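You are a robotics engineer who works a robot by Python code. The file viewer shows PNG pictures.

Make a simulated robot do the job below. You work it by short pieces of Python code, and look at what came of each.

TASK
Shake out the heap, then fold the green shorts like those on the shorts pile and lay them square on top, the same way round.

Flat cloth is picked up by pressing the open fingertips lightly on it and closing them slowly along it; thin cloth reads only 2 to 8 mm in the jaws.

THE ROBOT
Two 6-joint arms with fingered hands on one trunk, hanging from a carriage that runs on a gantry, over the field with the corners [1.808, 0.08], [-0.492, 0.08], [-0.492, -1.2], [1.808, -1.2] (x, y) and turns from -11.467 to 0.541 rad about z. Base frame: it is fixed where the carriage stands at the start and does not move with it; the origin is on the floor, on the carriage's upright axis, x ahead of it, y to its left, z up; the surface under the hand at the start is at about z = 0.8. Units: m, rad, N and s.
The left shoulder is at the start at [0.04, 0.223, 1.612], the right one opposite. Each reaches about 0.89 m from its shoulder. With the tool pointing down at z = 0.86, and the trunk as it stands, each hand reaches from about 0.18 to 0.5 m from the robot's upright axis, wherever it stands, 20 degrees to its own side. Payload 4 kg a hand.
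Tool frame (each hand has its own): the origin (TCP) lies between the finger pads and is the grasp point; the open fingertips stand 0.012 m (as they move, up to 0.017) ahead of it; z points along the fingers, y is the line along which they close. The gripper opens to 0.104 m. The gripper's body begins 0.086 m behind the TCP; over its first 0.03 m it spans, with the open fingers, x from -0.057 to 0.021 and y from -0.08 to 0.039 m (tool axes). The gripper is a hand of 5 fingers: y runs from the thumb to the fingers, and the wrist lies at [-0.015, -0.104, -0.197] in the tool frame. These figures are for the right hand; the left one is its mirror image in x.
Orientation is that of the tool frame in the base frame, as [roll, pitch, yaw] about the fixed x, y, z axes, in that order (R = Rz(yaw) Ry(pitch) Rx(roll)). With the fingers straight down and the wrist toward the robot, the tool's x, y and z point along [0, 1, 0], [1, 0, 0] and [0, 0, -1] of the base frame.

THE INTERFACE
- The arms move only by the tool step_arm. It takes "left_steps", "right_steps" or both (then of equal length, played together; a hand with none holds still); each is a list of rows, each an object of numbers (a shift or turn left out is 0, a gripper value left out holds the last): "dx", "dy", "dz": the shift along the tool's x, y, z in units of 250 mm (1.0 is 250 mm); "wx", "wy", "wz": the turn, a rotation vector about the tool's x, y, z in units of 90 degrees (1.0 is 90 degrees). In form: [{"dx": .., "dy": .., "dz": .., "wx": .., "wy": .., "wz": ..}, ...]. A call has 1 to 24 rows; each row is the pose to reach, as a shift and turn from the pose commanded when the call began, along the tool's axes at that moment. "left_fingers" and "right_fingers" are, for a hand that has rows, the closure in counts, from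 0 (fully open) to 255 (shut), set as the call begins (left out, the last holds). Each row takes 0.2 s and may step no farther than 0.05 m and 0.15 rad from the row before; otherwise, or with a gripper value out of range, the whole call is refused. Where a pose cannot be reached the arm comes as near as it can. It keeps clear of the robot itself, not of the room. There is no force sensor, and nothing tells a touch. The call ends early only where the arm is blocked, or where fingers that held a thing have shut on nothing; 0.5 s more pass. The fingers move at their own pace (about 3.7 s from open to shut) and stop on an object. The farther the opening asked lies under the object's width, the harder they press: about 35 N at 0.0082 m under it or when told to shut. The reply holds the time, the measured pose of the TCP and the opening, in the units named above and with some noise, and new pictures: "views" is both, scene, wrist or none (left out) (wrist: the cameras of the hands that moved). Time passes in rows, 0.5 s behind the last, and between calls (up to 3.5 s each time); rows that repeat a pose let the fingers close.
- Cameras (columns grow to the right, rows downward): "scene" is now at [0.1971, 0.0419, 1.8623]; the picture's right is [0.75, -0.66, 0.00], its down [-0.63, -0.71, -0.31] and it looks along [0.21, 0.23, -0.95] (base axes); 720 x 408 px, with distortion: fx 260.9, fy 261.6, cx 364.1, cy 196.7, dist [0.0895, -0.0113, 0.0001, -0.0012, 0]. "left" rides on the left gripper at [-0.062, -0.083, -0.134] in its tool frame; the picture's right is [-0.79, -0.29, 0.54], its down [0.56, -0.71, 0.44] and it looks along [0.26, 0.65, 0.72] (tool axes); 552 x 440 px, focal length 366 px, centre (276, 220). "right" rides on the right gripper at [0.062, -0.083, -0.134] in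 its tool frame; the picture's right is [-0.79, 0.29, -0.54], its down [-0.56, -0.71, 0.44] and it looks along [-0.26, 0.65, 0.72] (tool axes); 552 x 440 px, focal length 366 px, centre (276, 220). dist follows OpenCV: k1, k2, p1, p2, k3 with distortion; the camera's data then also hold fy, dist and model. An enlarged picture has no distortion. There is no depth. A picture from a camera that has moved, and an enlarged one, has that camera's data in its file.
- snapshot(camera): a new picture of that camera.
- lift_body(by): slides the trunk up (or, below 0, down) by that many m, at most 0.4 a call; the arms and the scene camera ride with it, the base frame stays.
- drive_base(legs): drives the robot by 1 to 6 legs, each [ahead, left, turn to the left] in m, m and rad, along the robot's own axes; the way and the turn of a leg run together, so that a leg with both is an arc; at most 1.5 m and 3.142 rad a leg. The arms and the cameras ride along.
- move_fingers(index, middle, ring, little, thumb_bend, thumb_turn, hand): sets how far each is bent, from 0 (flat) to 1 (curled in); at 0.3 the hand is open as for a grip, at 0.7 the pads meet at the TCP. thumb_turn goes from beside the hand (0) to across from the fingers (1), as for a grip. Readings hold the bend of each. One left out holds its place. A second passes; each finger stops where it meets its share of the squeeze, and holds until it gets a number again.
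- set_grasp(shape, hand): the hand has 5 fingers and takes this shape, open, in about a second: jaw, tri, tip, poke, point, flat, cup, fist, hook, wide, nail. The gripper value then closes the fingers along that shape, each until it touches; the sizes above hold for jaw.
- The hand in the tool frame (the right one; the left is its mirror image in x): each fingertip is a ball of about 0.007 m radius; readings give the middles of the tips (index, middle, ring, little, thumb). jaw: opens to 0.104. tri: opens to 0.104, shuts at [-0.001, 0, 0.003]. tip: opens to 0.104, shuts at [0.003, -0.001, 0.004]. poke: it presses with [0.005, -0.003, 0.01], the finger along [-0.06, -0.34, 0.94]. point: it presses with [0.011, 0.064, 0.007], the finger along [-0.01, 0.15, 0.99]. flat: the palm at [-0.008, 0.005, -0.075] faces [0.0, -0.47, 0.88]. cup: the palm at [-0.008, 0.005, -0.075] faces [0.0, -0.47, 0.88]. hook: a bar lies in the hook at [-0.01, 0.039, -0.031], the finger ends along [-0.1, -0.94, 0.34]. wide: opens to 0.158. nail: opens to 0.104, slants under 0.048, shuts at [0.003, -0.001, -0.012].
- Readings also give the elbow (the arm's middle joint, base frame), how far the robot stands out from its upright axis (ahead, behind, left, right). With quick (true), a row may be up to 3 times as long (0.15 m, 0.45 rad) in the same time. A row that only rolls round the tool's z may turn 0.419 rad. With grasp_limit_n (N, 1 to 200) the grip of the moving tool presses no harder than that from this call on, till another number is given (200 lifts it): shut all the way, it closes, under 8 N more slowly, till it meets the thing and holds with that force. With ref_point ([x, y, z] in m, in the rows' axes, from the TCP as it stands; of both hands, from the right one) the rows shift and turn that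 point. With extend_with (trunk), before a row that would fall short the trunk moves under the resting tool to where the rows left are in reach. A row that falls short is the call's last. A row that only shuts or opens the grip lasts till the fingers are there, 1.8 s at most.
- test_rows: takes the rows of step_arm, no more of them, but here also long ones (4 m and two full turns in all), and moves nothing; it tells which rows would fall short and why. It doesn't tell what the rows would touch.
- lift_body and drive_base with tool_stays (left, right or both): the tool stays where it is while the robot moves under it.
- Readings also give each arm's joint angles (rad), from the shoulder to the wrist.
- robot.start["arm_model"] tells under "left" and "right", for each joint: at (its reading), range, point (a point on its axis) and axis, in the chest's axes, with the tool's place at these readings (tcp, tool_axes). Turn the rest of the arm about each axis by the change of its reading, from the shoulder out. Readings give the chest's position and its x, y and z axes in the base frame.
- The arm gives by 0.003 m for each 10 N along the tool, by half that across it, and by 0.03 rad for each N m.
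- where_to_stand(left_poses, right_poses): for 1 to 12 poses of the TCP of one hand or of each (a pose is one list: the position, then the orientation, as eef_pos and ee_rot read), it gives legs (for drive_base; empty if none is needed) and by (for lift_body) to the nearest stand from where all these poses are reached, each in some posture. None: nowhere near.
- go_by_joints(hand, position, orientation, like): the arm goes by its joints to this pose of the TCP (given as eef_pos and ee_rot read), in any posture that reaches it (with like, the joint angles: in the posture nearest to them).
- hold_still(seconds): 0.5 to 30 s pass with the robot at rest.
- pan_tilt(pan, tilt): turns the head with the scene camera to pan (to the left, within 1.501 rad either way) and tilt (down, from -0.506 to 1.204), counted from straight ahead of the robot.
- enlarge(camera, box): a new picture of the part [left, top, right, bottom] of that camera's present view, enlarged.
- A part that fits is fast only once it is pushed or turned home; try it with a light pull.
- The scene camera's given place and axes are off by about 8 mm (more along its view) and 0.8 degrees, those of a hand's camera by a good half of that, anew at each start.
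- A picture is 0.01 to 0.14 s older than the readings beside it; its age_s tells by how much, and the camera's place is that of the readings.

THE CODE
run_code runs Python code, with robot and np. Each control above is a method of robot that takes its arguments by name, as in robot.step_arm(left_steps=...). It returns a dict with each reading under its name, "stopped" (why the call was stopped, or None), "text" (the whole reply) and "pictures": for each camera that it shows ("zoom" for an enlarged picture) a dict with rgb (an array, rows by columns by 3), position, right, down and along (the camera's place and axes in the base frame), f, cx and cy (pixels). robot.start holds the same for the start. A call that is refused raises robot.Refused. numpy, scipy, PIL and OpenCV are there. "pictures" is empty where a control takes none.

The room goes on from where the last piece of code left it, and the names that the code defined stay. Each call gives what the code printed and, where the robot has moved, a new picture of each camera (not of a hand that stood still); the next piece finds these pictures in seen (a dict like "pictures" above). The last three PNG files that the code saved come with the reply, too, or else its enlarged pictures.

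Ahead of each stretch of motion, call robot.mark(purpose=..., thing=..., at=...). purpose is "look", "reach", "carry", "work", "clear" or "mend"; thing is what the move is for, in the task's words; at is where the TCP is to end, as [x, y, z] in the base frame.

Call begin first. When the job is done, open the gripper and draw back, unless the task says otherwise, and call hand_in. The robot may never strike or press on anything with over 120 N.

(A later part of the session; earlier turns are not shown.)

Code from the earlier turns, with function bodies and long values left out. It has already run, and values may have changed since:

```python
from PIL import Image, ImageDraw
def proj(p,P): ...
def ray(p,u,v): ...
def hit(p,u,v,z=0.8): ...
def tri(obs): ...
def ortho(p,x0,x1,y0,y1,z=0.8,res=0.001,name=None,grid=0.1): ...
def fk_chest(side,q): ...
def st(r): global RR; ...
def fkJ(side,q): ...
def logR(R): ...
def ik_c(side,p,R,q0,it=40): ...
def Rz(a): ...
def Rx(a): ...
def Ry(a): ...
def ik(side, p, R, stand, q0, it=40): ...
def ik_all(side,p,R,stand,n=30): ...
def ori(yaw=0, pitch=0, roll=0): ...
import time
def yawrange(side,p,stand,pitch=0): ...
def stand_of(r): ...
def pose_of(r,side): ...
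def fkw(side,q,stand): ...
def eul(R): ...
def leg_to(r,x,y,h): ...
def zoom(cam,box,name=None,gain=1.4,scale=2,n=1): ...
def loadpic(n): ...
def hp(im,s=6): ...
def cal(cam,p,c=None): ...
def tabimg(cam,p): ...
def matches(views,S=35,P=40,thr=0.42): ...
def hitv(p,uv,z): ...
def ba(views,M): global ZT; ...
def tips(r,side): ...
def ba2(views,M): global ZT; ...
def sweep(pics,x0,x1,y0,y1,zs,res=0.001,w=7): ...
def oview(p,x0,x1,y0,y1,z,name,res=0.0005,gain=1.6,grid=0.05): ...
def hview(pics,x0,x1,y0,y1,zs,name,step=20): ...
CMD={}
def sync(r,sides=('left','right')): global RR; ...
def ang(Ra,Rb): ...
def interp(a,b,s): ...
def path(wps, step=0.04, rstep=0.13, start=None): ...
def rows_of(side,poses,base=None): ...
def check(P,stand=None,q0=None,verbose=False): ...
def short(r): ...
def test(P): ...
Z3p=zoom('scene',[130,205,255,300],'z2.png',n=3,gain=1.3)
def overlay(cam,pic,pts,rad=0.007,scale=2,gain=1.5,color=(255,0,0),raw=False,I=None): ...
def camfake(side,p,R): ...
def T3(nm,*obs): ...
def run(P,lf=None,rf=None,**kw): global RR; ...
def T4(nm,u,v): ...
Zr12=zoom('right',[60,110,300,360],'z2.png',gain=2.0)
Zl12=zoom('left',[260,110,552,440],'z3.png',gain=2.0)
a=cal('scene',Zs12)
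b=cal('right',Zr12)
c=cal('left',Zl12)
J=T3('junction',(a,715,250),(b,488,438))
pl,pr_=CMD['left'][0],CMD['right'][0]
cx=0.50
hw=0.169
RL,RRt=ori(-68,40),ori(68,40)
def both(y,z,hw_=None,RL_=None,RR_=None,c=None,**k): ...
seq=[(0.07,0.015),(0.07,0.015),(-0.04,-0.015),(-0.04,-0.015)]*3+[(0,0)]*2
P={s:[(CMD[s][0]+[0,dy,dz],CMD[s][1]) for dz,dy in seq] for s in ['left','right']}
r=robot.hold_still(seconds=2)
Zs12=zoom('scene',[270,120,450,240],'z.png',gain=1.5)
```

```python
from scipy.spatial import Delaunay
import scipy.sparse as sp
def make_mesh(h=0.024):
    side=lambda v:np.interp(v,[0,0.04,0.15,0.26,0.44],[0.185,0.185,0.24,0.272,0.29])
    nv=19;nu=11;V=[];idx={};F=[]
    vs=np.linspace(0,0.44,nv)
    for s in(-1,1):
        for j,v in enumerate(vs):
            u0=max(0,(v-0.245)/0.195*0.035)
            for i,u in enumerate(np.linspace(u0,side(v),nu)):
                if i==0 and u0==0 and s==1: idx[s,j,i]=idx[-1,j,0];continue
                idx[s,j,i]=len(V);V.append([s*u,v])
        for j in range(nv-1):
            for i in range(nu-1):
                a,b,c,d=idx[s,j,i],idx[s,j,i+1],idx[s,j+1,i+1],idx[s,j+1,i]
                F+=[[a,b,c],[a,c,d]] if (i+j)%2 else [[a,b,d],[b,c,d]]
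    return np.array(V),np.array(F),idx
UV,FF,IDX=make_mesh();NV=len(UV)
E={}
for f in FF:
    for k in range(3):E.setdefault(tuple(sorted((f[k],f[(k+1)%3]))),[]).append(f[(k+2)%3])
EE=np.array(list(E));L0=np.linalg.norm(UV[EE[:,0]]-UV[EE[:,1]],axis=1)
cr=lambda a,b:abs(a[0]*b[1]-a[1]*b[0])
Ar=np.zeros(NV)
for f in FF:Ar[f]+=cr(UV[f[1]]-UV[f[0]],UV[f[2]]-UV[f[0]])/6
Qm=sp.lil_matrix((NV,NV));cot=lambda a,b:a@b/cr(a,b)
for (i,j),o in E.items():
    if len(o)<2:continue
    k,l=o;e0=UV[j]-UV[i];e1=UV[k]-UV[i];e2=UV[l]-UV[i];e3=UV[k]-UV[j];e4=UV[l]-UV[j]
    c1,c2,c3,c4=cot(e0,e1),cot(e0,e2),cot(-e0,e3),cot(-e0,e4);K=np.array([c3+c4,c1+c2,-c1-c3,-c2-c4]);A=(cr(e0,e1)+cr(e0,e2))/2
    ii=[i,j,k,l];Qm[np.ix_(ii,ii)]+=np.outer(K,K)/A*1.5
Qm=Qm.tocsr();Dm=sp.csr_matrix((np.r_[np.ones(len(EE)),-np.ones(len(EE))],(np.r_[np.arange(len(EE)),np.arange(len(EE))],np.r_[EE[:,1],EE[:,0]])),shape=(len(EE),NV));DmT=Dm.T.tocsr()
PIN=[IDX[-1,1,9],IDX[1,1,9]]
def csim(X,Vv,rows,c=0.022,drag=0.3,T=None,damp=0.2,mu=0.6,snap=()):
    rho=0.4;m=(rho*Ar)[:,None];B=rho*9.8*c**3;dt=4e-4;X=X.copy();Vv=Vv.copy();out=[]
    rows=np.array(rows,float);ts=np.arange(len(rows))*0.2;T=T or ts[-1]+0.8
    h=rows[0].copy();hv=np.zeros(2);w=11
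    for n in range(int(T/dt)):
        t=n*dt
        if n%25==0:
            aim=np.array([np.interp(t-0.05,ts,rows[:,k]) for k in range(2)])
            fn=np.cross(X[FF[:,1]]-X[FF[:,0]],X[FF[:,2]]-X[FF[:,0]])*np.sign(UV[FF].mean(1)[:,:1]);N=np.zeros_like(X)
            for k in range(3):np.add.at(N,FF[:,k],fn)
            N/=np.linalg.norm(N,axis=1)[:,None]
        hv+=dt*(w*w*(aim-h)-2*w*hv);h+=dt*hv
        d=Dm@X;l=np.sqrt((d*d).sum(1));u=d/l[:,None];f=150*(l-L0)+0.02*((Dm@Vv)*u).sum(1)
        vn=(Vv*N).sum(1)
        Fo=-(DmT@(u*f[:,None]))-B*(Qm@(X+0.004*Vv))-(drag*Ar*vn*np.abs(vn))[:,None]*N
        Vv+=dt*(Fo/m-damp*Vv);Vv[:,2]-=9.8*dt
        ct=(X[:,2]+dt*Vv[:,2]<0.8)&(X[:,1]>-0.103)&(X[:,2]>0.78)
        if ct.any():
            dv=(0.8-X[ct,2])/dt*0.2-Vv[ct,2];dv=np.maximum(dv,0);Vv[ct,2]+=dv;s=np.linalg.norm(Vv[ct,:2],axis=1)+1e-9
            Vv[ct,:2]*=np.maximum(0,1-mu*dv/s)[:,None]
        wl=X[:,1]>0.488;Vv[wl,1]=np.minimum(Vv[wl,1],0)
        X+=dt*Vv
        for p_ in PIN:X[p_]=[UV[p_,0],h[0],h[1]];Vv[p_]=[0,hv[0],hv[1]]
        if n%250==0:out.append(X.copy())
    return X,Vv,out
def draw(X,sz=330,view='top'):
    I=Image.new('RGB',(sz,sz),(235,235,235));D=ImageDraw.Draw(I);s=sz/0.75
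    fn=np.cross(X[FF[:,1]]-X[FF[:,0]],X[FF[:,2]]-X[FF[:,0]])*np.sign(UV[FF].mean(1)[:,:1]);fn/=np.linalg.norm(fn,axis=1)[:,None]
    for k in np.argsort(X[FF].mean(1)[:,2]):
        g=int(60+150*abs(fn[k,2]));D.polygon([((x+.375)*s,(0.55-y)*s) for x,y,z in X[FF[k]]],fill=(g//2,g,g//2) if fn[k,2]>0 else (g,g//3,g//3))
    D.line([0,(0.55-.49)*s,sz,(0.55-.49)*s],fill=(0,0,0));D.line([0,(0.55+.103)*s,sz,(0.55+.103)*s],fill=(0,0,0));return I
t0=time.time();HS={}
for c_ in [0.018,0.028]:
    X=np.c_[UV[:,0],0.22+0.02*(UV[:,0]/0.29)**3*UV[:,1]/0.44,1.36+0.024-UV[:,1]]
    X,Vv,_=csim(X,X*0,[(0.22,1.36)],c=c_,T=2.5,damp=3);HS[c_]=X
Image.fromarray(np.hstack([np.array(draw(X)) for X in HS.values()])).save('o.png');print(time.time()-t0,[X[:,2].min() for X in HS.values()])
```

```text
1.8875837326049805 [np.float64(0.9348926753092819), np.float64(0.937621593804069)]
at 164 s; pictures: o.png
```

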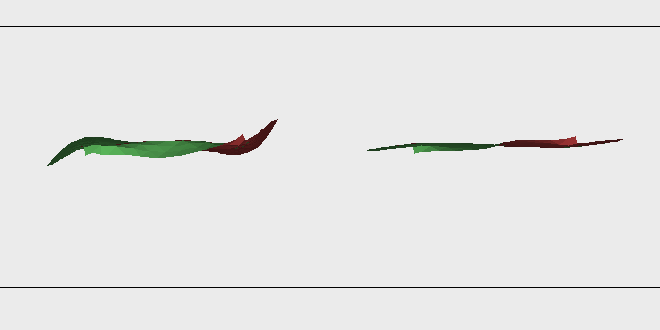

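```python
a=cal('scene',Zs12)
for u,v in [(170,590),(215,637),(275,657),(345,580),(380,532),(610,595),(790,590),(1020,682),(1158,490)]:print((u,v),hit(a,u/2,v/2,0.93),hit(a,u/2,v/2,0.88))
UV0=UV.copy();HS={}
for c_ in [0.010,0.014]:
    X=np.c_[UV[:,0],0.22+0.10*(UV[:,0]/0.29)**3*UV[:,1]/0.44,1.36+0.024-UV[:,1]]
    UV[PIN,0]*=0.975
    X,Vv,_=csim(X,X*0,[(0.22,1.36)],c=c_,T=4,damp=3);HS[c_]=X
    UV[:]=UV0
UV[PIN,0]*=0.975
def lin(a,b,n):return [tuple(np.array(a)+(np.array(b)-np.array(a))*k/n) for k in range(1,n+1)]
plain=[(0.22,1.36)]+lin((0.22,1.36),(0.38,1.25),8)+lin((0.38,1.25),(0.38,1.25),5)+lin((0.38,1.25),(-0.02,0.84),14)+lin((-0.02,0.84),(-0.1,0.83),3)
fl1=[(0.22,1.36)]+lin((0.22,1.36),(-0.08,1.27),10)+lin((-0.08,1.27),(-0.08,1.27),6)+[(0.06,1.29),(0.20,1.31),(0.30,1.31),(0.18,1.22),(0.07,1.12),(0.0,1.0),(-0.04,0.9),(-0.08,0.85),(-0.1,0.83)]
rowsI=[]
for c_,X in HS.items():
    ims=[np.array(draw(X))]
    for tr in [plain,fl1]:
        Xe,_,o=csim(X,X*0,tr,c=c_);ims.append(np.array(draw(Xe)))
    rowsI.append(np.hstack(ims))
Image.fromarray(np.vstack(rowsI)).save('o.png')
```

```text
(170, 590) [0.195 0.233 0.93 ] [0.179 0.25  0.88 ]
(215, 637) [0.223 0.206 0.93 ] [0.208 0.221 0.88 ]
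(275, 657) [0.257 0.194 0.93 ] [0.244 0.209 0.88 ]
(345, 580) [0.292 0.239 0.93 ] [0.281 0.256 0.88 ]
(380, 532) [0.31  0.267 0.93 ] [0.299 0.286 0.88 ]
(610, 595) [0.44  0.229 0.93 ] [0.437 0.246 0.88 ]
(790, 590) [0.54  0.232 0.93 ] [0.542 0.248 0.88 ]
(1020, 682) [0.666 0.178 0.93 ] [0.674 0.192 0.88 ]
(1158, 490) [0.752 0.291 0.93 ] [0.765 0.311 0.88 ]
at 164 s; pictures: o.png
```

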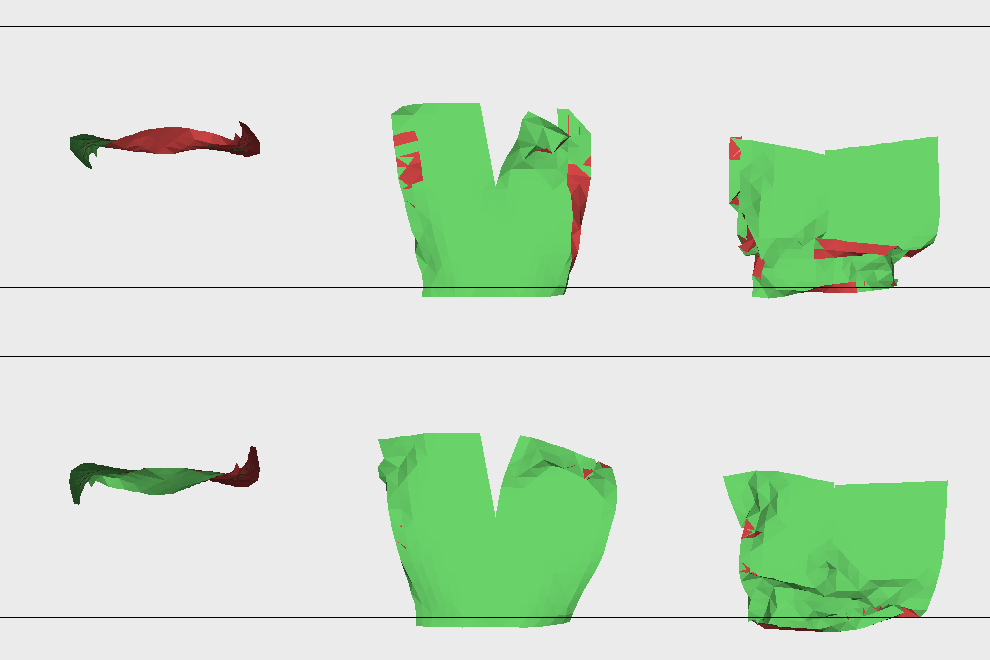

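```python
UV[:]=UV0
hw=0.170;RL,RRt=ori(-72,40),ori(72,40)
RL2,RR2=ori(-86,22),ori(86,22)
for zc,by in [(1.53,-0.30),(1.52,-0.32),(1.5,-0.32)]:
    dz=zc-1.6167;sd=(0.4995,by,zc,np.pi/2)
    st0={s:(CMD[s][0]+[0,by+0.2997,dz],CMD[s][1]) for s in CMD}
    P=path([both(0.355,1.31),both(0.36,1.25),both(0.0,0.88,RL_=RL2,RR_=RR2),both(-0.10,0.83,RL_=RL2,RR_=RR2)],start=st0)
    check(P,sd)
```

```text
left 22 rows; bad [] maxjump 0.20 margin 0.40 end [-0.279  0.205  0.     1.339  1.319 -1.306 -2.007]
right 22 rows; bad [] maxjump 0.21 margin 0.40 end [-0.279  0.207  0.     1.338  1.321 -1.306 -2.008]
left 23 rows; bad [] maxjump 0.21 margin 0.39 end [-0.252  0.206  0.     1.361  1.307 -1.324 -1.96 ]
right 23 rows; bad [] maxjump 0.21 margin 0.40 end [-0.251  0.208  0.     1.359  1.309 -1.324 -1.961]
left 23 rows; bad [] maxjump 0.20 margin 0.41 end [-0.296  0.221  0.     1.472  1.306 -1.335 -1.89 ]
right 23 rows; bad [] maxjump 0.20 margin 0.41 end [-0.296  0.223  0.     1.471  1.308 -1.335 -1.892]
at 164 s; pictures: none, as the robot has not moved
```

```python
robot.mark(purpose='work',thing='the green shorts: lay them flat',at=[0.33,-0.10,0.83])
P=path([both(0.355,1.37,n=6)]);check(P);r=run(P)
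r=robot.lift_body(by=-0.087);sync(r);short(r)
P=path([both(0.335,1.245,step=0.025),both(0.10,1.02,RL_=ori(-80,30),RR_=ori(80,30),step=0.03),both(-0.03,0.89,RL_=RL2,RR_=RR2,step=0.03)]);check(P);r=run(P)
Z=zoom('scene',[250,140,480,300],'z.png',gain=1.5)
```

```text
left 6 rows; bad [] maxjump 0.15 margin 0.47 end [ 0.76   0.284  0.     1.256  1.495 -1.474 -1.074]
right 6 rows; bad [] maxjump 0.15 margin 0.45 end [ 0.778  0.262  0.     1.232  1.481 -1.484 -1.087]
t 166.9 stopped None | L [0.3316, 0.3547, 1.3699] 0.0 | R [0.6708, 0.3548, 1.3707] 0.0 | chest [0.4996, -0.2998, 1.6167]
t 168.7 stopped None | L [0.3309, 0.355, 1.283] 0.0 | R [0.6708, 0.3553, 1.2845] 0.0 | chest [0.4995, -0.2997, 1.5299]
left 20 rows; bad [] maxjump 0.08 margin 0.42 end [-0.225  0.233  0.     1.526  1.293 -1.378 -1.77 ]
right 20 rows; bad [] maxjump 0.08 margin 0.41 end [-0.21   0.221  0.     1.516  1.278 -1.395 -1.774]
t 173.4 stopped None | L [0.3303, -0.0301, 0.8893] 0.0 | R [0.6696, -0.0306, 0.8892] 0.0 | chest [0.4995, -0.2995, 1.5299]
at 174 s; pictures: scene, right, left, z.png
```

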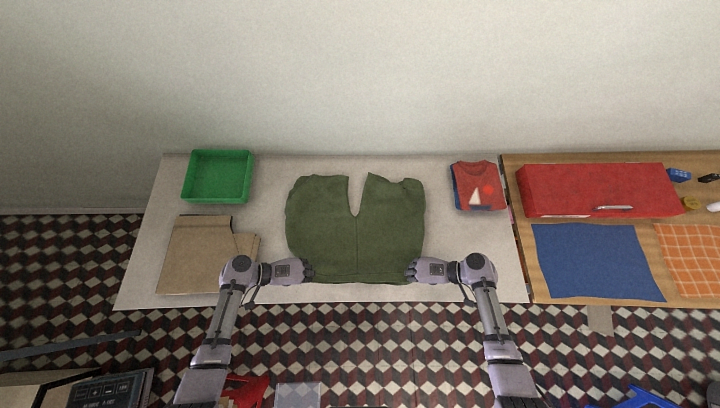

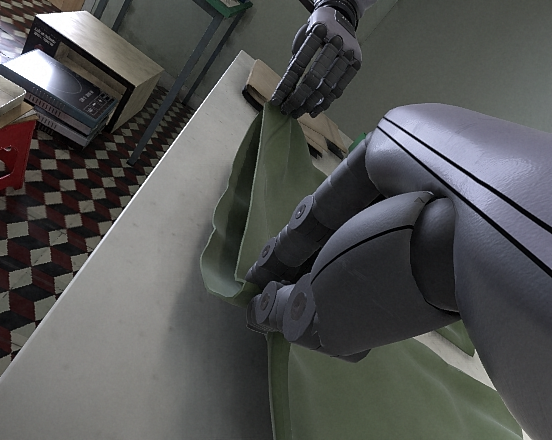

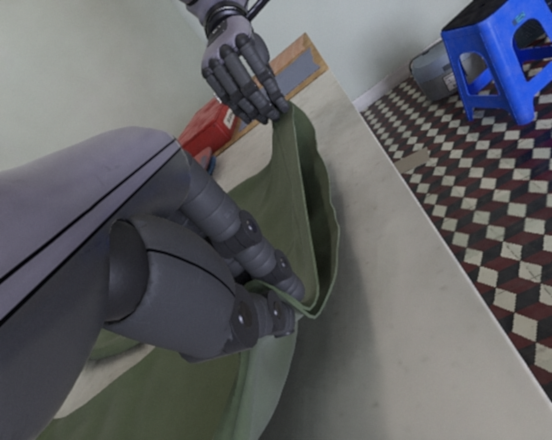

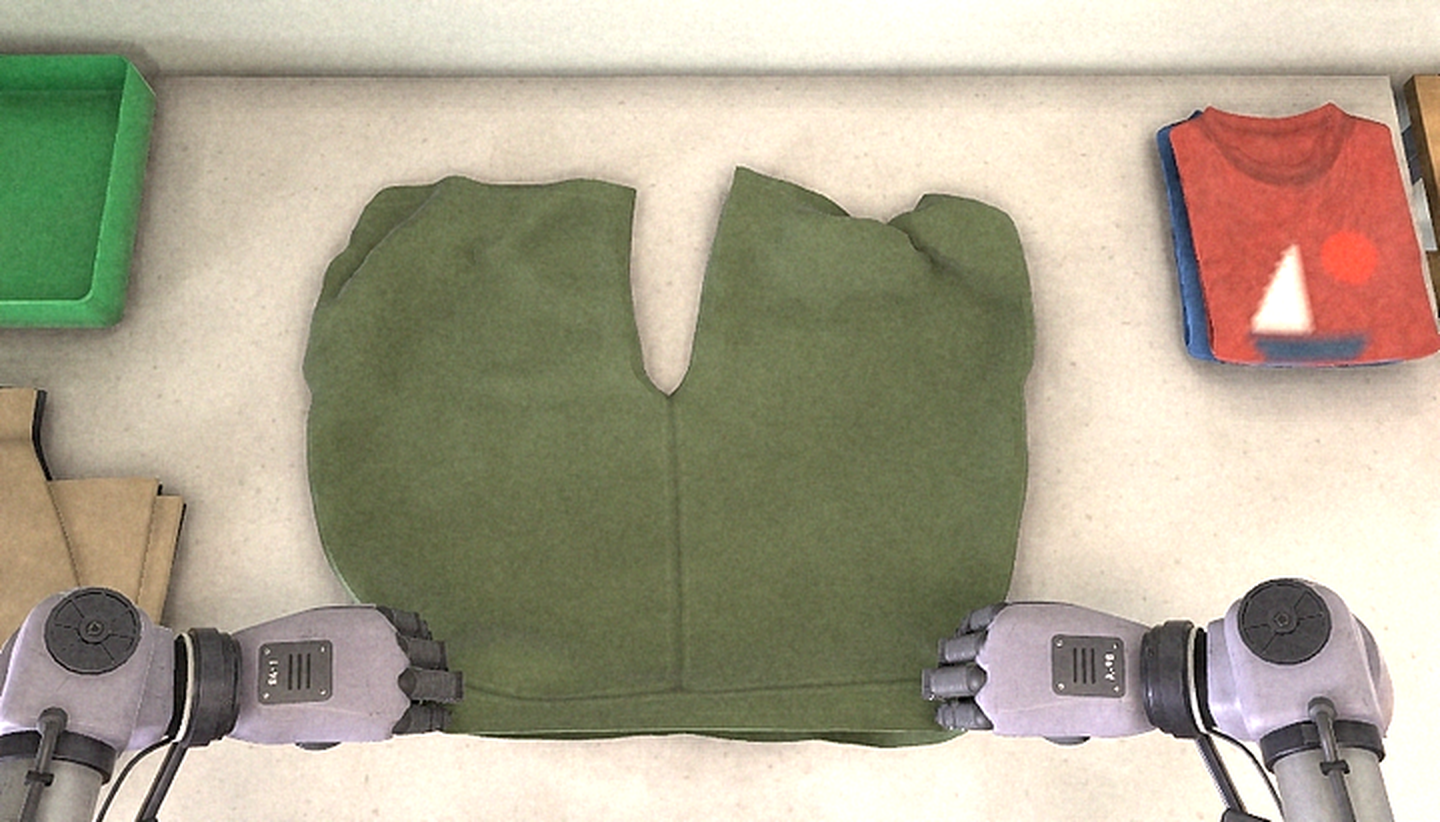

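```python
P=path([both(-0.075,0.872,RL_=RL2,RR_=RR2,step=0.02),both(-0.102,0.85,RL_=RL2,RR_=RR2,step=0.018),both(-0.105,0.826,RL_=RL2,RR_=RR2,step=0.015)]);check(P);r=run(P)
Zs13=zoom('scene',[265,160,450,315],'z.png',gain=1.6,n=2,scale=2.2)
Za=zoom('scene',[275,175,345,235],'z2.png',gain=2.0,n=3)
Zb=zoom('scene',[360,175,435,235],'z3.png',gain=2.0,n=3)
```

```text
left 7 rows; bad [] maxjump 0.07 margin 0.40 end [-0.289  0.209  0.     1.328  1.331 -1.294 -2.024]
right 7 rows; bad [] maxjump 0.07 margin 0.39 end [-0.276  0.201  0.     1.321  1.316 -1.308 -2.026]
t 175.6 stopped None | L [0.3298, -0.1048, 0.8257] 0.0 | R [0.6695, -0.1051, 0.8252] 0.0 | chest [0.4995, -0.2997, 1.5299]
at 176 s; pictures: scene, right, left, z.png, z2.png, z3.png
```

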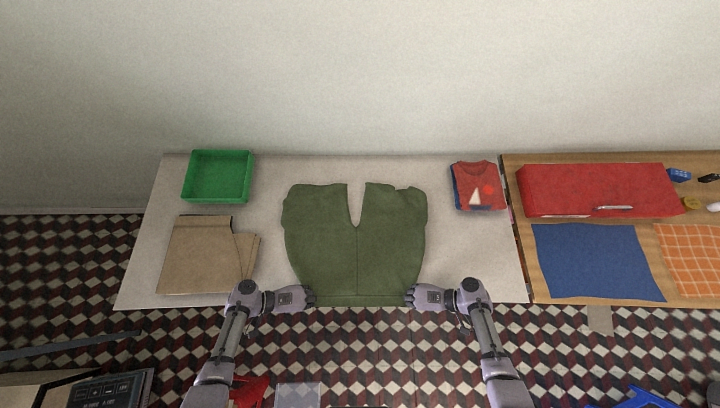

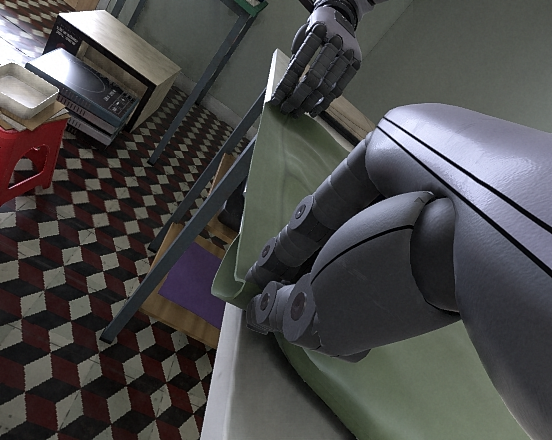

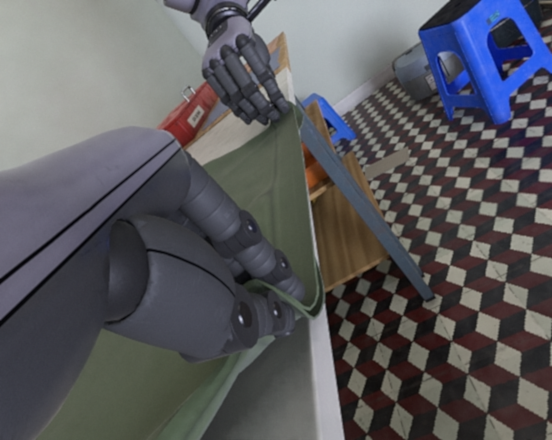

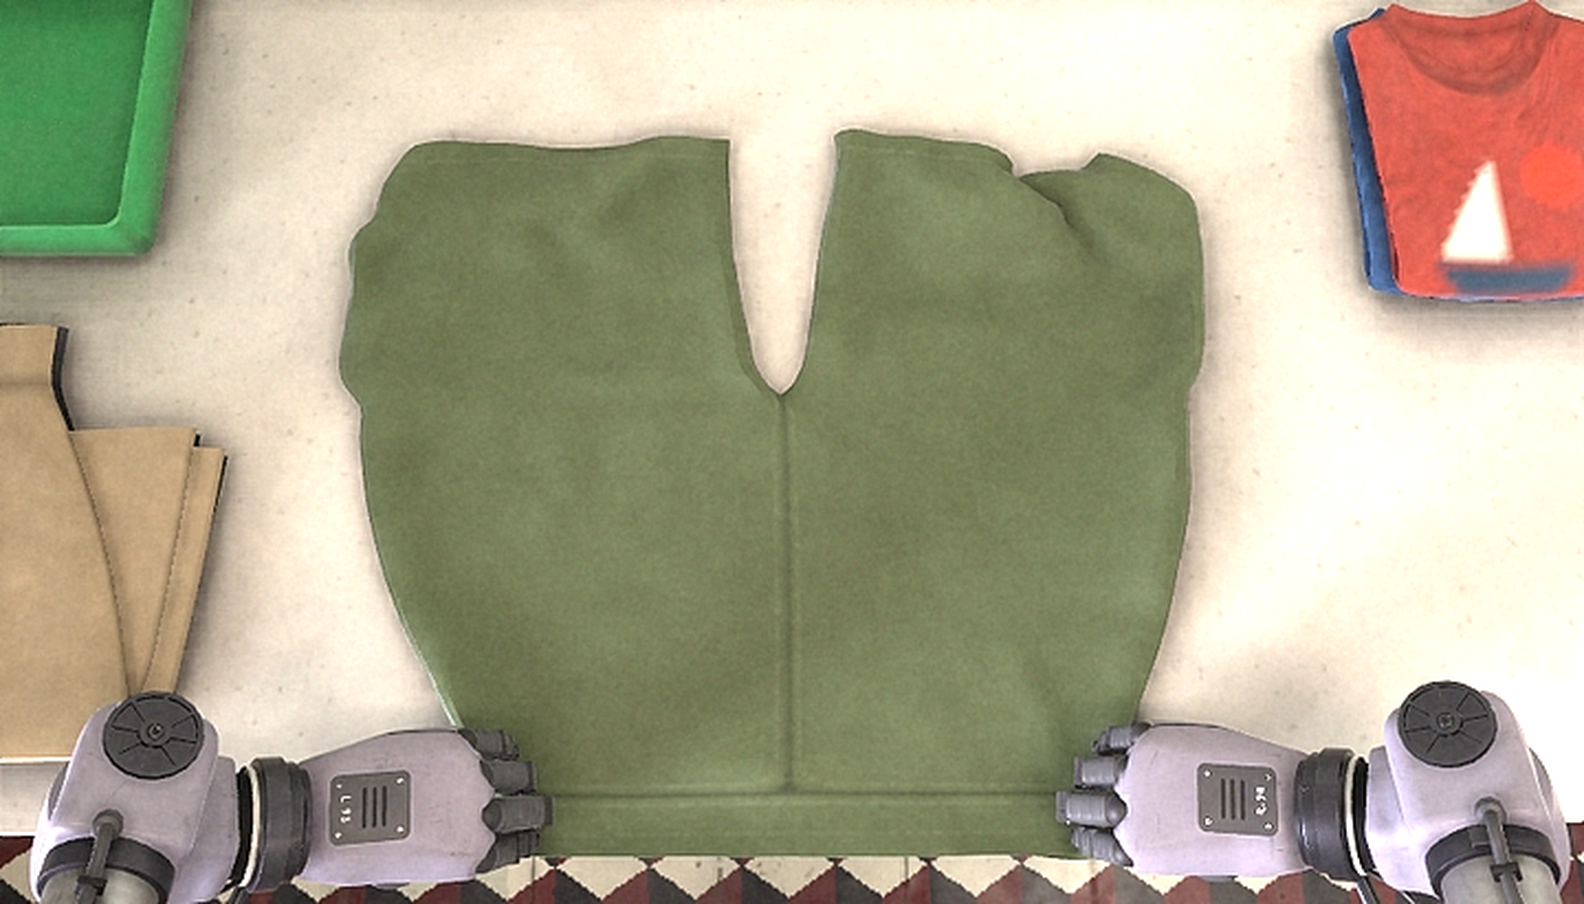

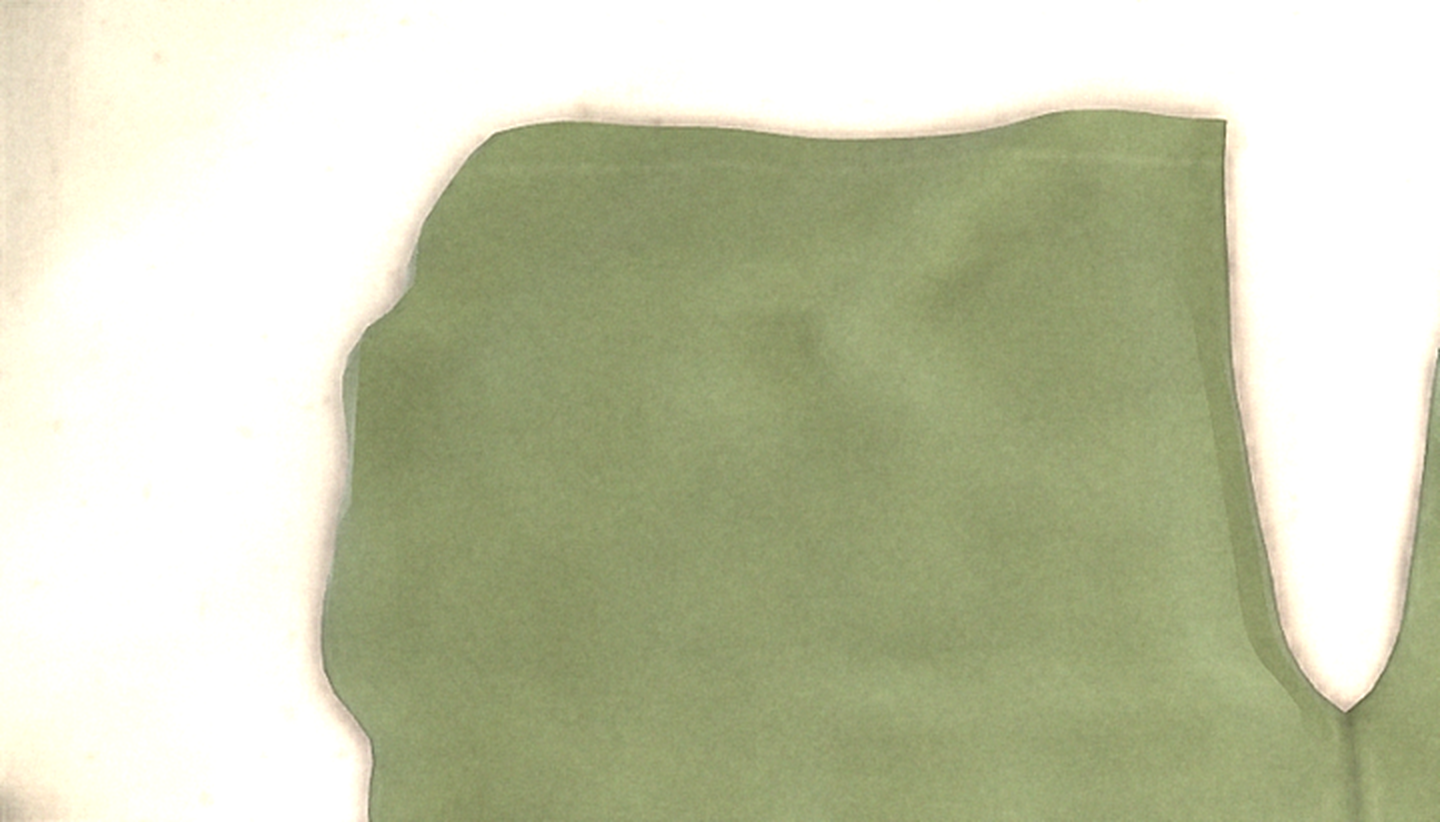

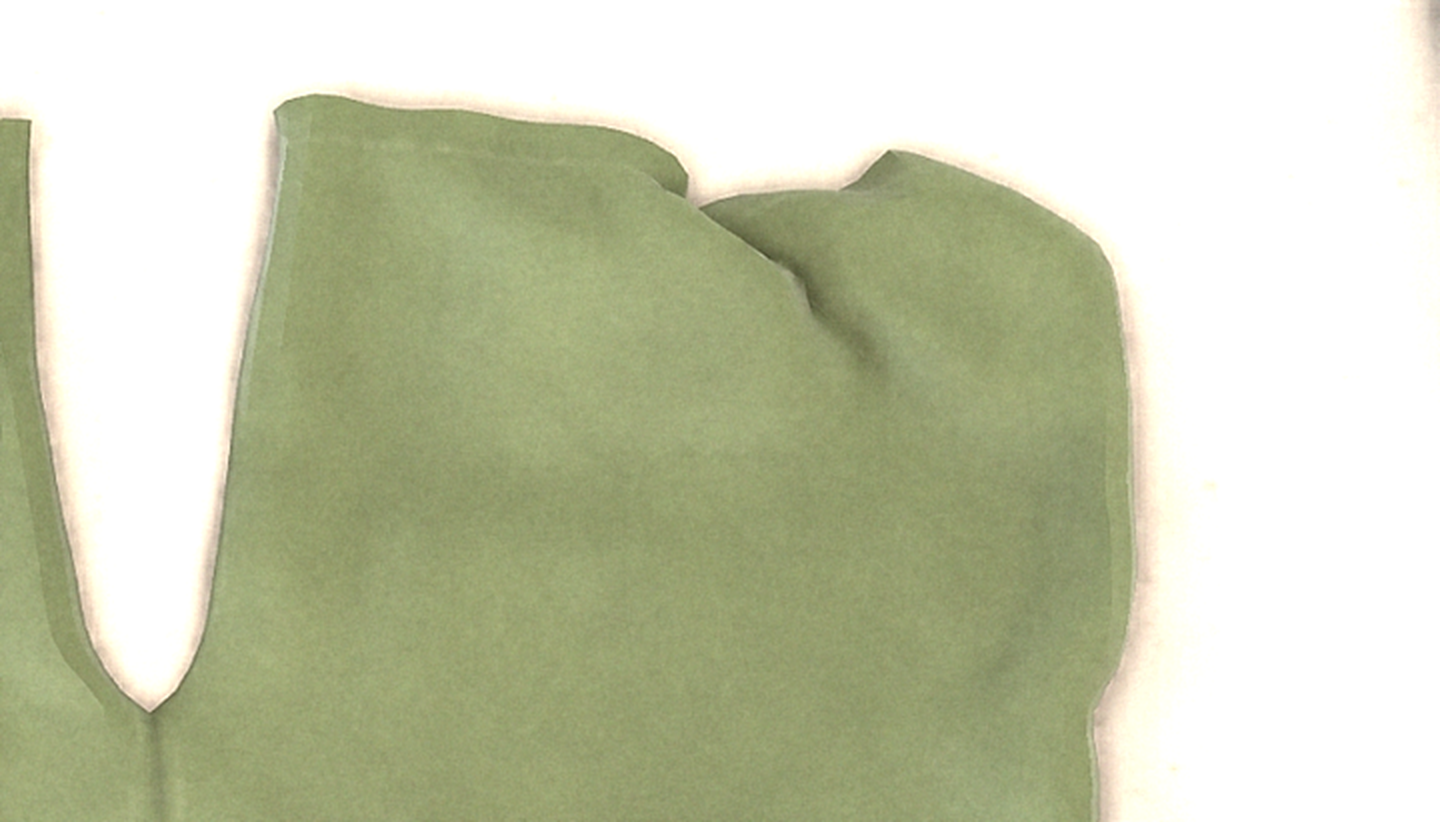

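```python
oview(cal('scene',Zs13),0.15,0.85,-0.16,0.42,0.803,'o.png',res=0.0006,gain=1.5)
oview(cal('scene',Z3p),-0.25,0.2,-0.12,0.28,0.822,'o2.png',res=0.0006,gain=1.3)
```

```text
at 176 s; pictures: o.png, o2.png
```

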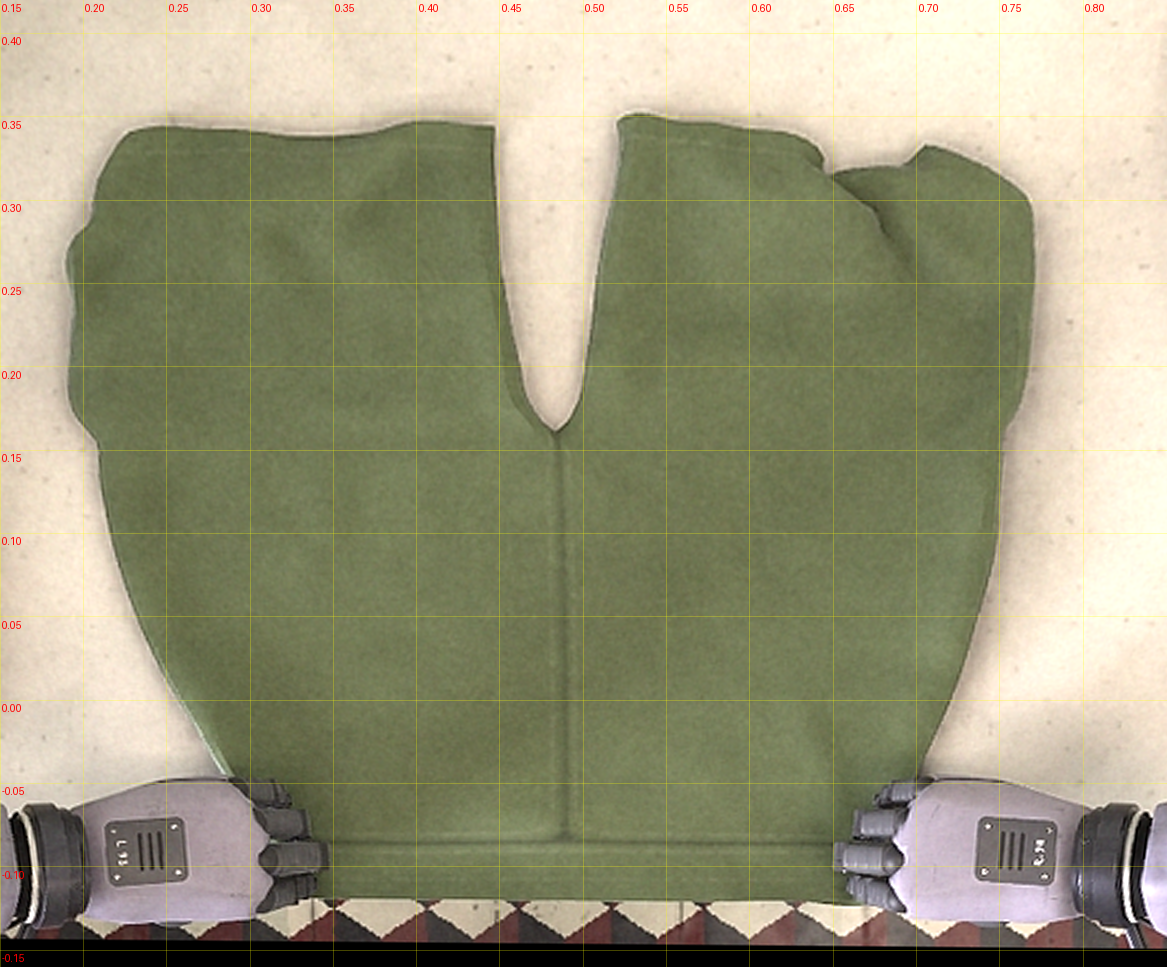

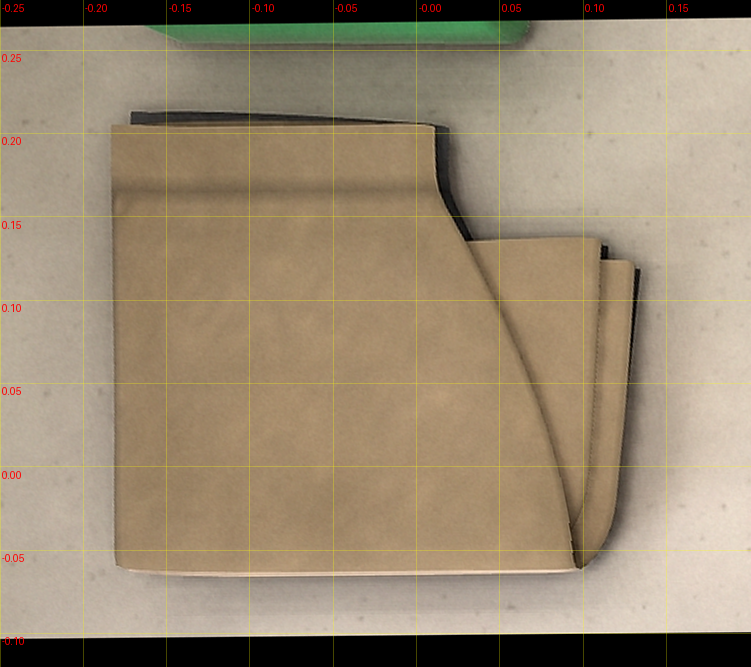

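```python
def resamp(pts,step):
    pts=np.array(pts,float);s=np.r_[0,np.cumsum(np.linalg.norm(np.diff(pts,axis=0),axis=1))];n=int(np.ceil(s[-1]/step))
    return [tuple(np.interp(k*s[-1]/n,s,pts[:,i]) for i in range(2)) for k in range(1,n+1)]
up=[(-0.105,0.826),(-0.095,0.87),(0.0,1.05),(0.13,1.23),(0.24,1.33),(0.385,1.345)]
down=[(0.385,1.345),(0.33,1.30),(0.24,1.235),(0.15,1.15),(0.06,1.04),(-0.02,0.93),(-0.075,0.872)]
tail=[(-0.092,0.86),(-0.104,0.848),(-0.107,0.835),(-0.107,0.826)]
UV[PIN,0]*=0.975
ims=[]
for c_,X in HS.items():
    # model cloth is 0.42 long below the grip; real one about 0.49: shift heights
    o=-0.06
    row=[]
    for tr in [[(0.22,1.36)]+lin((0.22,1.36),(0.355,1.37+o),6)+lin((0.355,1.37+o),(0.355,1.283+o),8)+resamp([(0.355,1.283+o),(0.335,1.245+o),(-0.075,0.86)],0.03)+tail,
               [(0.22,1.36)]+lin((0.22,1.36),(0.1,1.345+o),8)+resamp([(0.1,1.345+o),(0.385,1.345+o)],0.045)+resamp([(y,z+o*min(1,(z-0.83)/0.3)) for y,z in down],0.048)+tail]:
        Xe,_,out=csim(X,X*0,tr,c=c_);row.append(np.array(draw(Xe)))
    I=Image.new('RGB',(330,330),(255,255,255));D=ImageDraw.Draw(I)
    for Xo in out[22:]:
        ln=Xo[[IDX[1,j,4] for j in range(19)]];D.line([((y+0.2)*440,(1.45-z)*440) for _,y,z in ln],fill=(0,100,0))
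    ims.append(np.hstack(row+[np.array(I)]))
UV[:]=UV0
Image.fromarray(np.vstack(ims)).save('o.png')
```

```text
at 176 s; pictures: o.png
```

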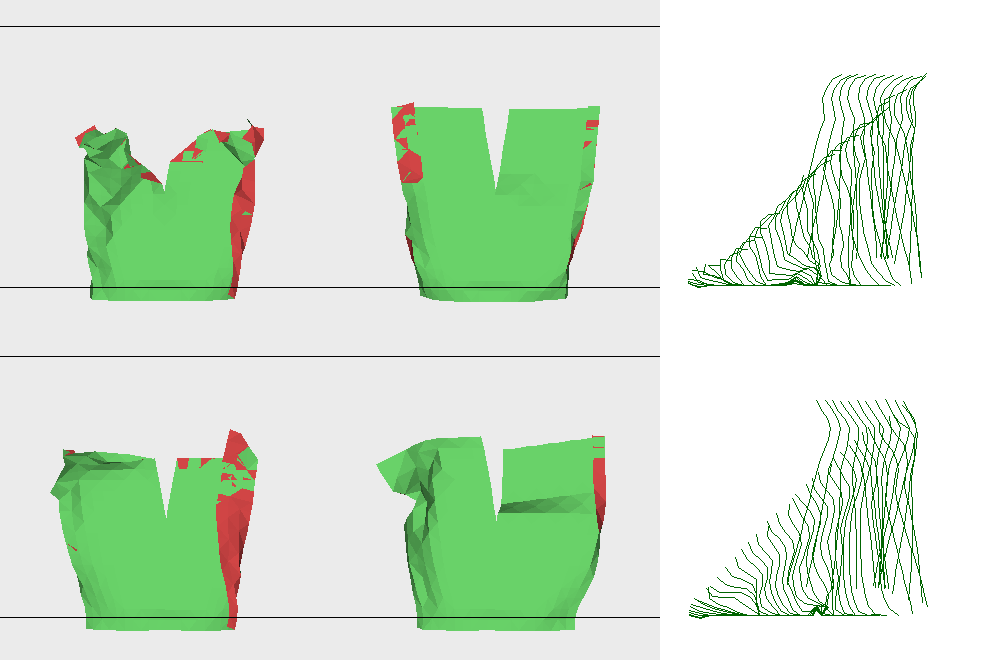

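```python
def lay_pose(y,z,c):
    s=np.clip((z-0.88)/0.4,0,1);yw=86-12*s;pt=22+18*s
    return both(y,z,RL_=ori(-yw,pt),RR_=ori(yw,pt),c=c,n=1)
up=resamp([(-0.105,0.826),(-0.09,0.88),(0.05,1.08),(0.2,1.245),(0.32,1.335),(0.38,1.355)],0.044)
down=resamp([(0.38,1.355),(0.325,1.315),(0.24,1.25),(0.15,1.16),(0.06,1.05),(-0.02,0.94),(-0.07,0.88)],0.048)
tail=[(-0.090,0.866),(-0.103,0.85),(-0.107,0.836),(-0.107,0.826)]
print(len(up),len(down))
W=[lay_pose(y,z,0.5+0.015*min(1,k/14)) for k,(y,z) in enumerate(up+down+tail)]
P=path(W);check(P);n=len(W);k=n-24
Pa={s:P[s][:k] for s in P};Pb={s:P[s][k:] for s in P}
print(robot.test_rows(**{s+'_steps':rows_of(s,P[s][:24]) for s in P})['text'][:200])
robot.mark(purpose='mend',thing='the green shorts: lay them again to free the tucked hem corners',at=[0.345,-0.107,0.826])
r=run(Pa);r=run(Pb)
Zs13=zoom('scene',[265,160,455,315],n=2)
oview(cal('scene',Zs13),0.15,0.85,-0.16,0.42,0.803,'o.png',res=0.0006,gain=1.5)
```

```text
17 14
left 35 rows; bad [] maxjump 0.25 margin 0.37 end [-0.299  0.176  0.     1.348  1.297 -1.287 -2.012]
right 35 rows; bad [] maxjump 0.27 margin 0.42 end [-0.274  0.234  0.     1.305  1.351 -1.313 -2.042]
every row is in reach
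left fingertips at the last pose, as now bent (base frame): [[0.352, 0.128, 1.137], [0.351, 0.144, 1.138], [0.34, 0.159, 1.138], [0.331, 0.174, 1.15], [0.341, 0.136, 1.133]]
righ
t 178.2 stopped None | L [0.341, 0.169, 1.2105] 0.0 | R [0.6809, 0.168, 1.2093] 0.0 | chest [0.4996, -0.3, 1.5298]
t 184.2 stopped None | L [0.3455, -0.1064, 0.8258] 0.0 | R [0.6852, -0.1071, 0.8242] 0.0 | chest [0.4995, -0.2997, 1.5299]
at 184 s; pictures: scene, right, left, o.png
```

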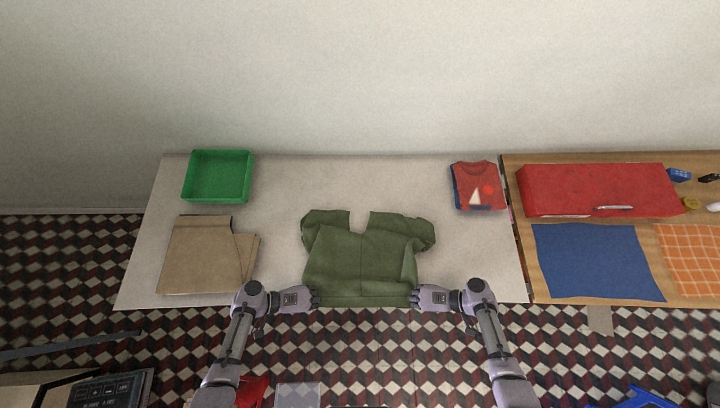

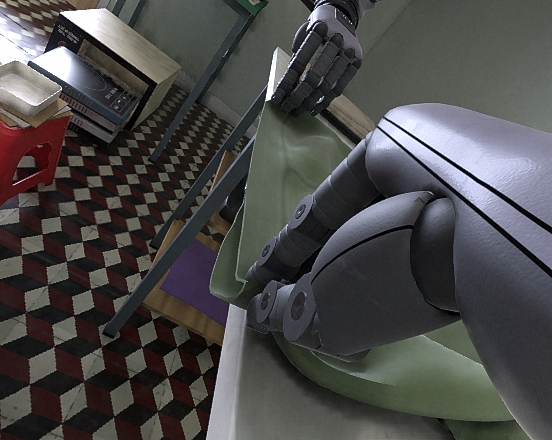

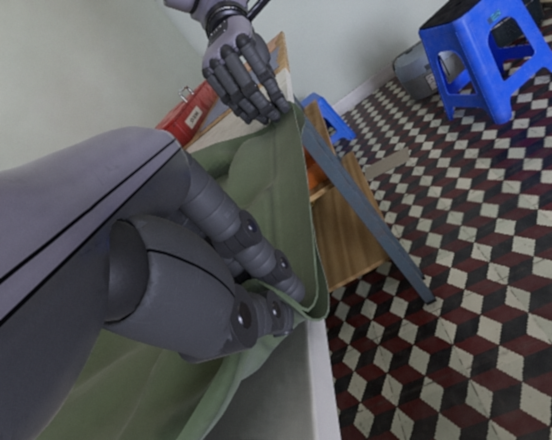

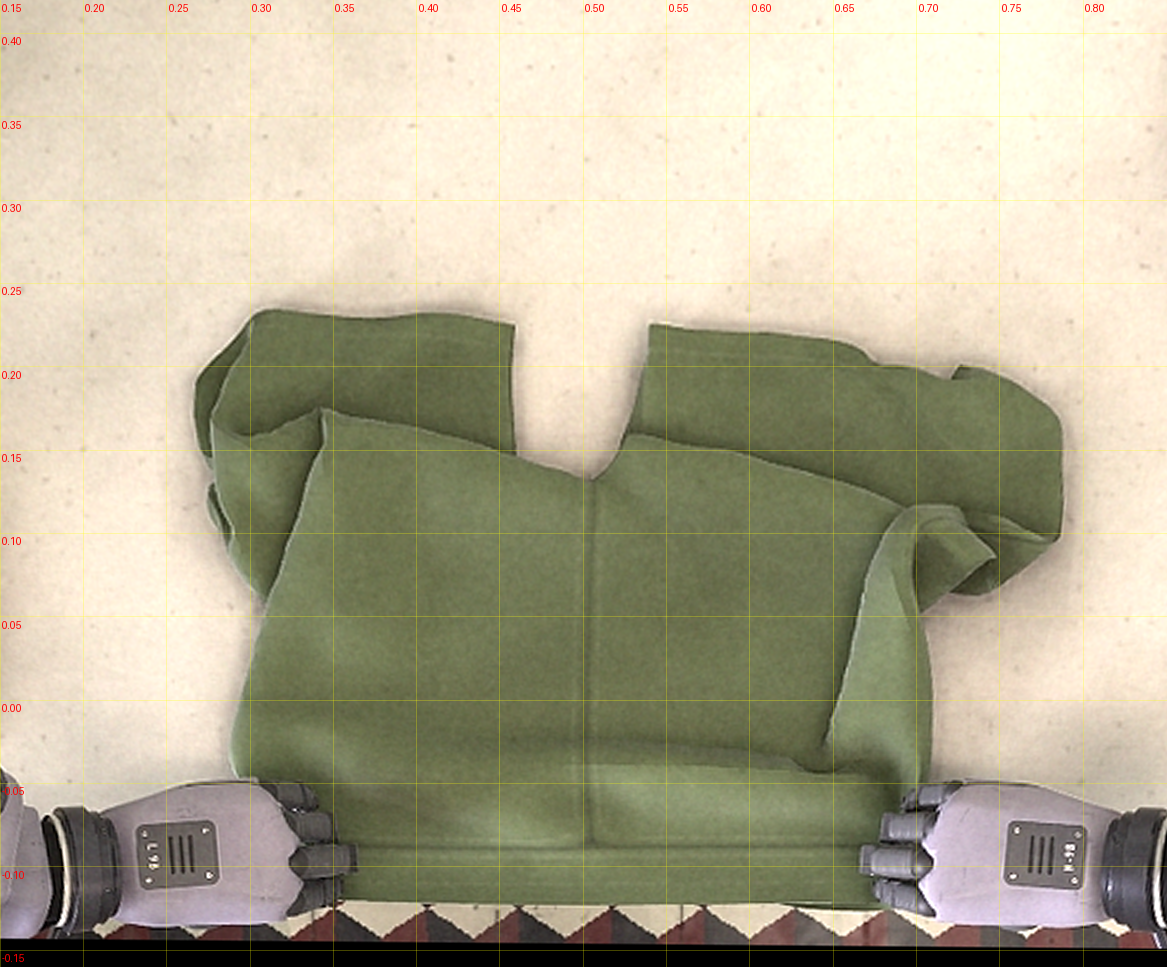

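```python
Za=zoom('scene',[290,200,350,250],'z2.png',gain=2.0,n=3)
Zb=zoom('scene',[385,205,445,255],'z3.png',gain=2.0,n=3)
```

```text
at 184 s; pictures: z2.png, z3.png
```

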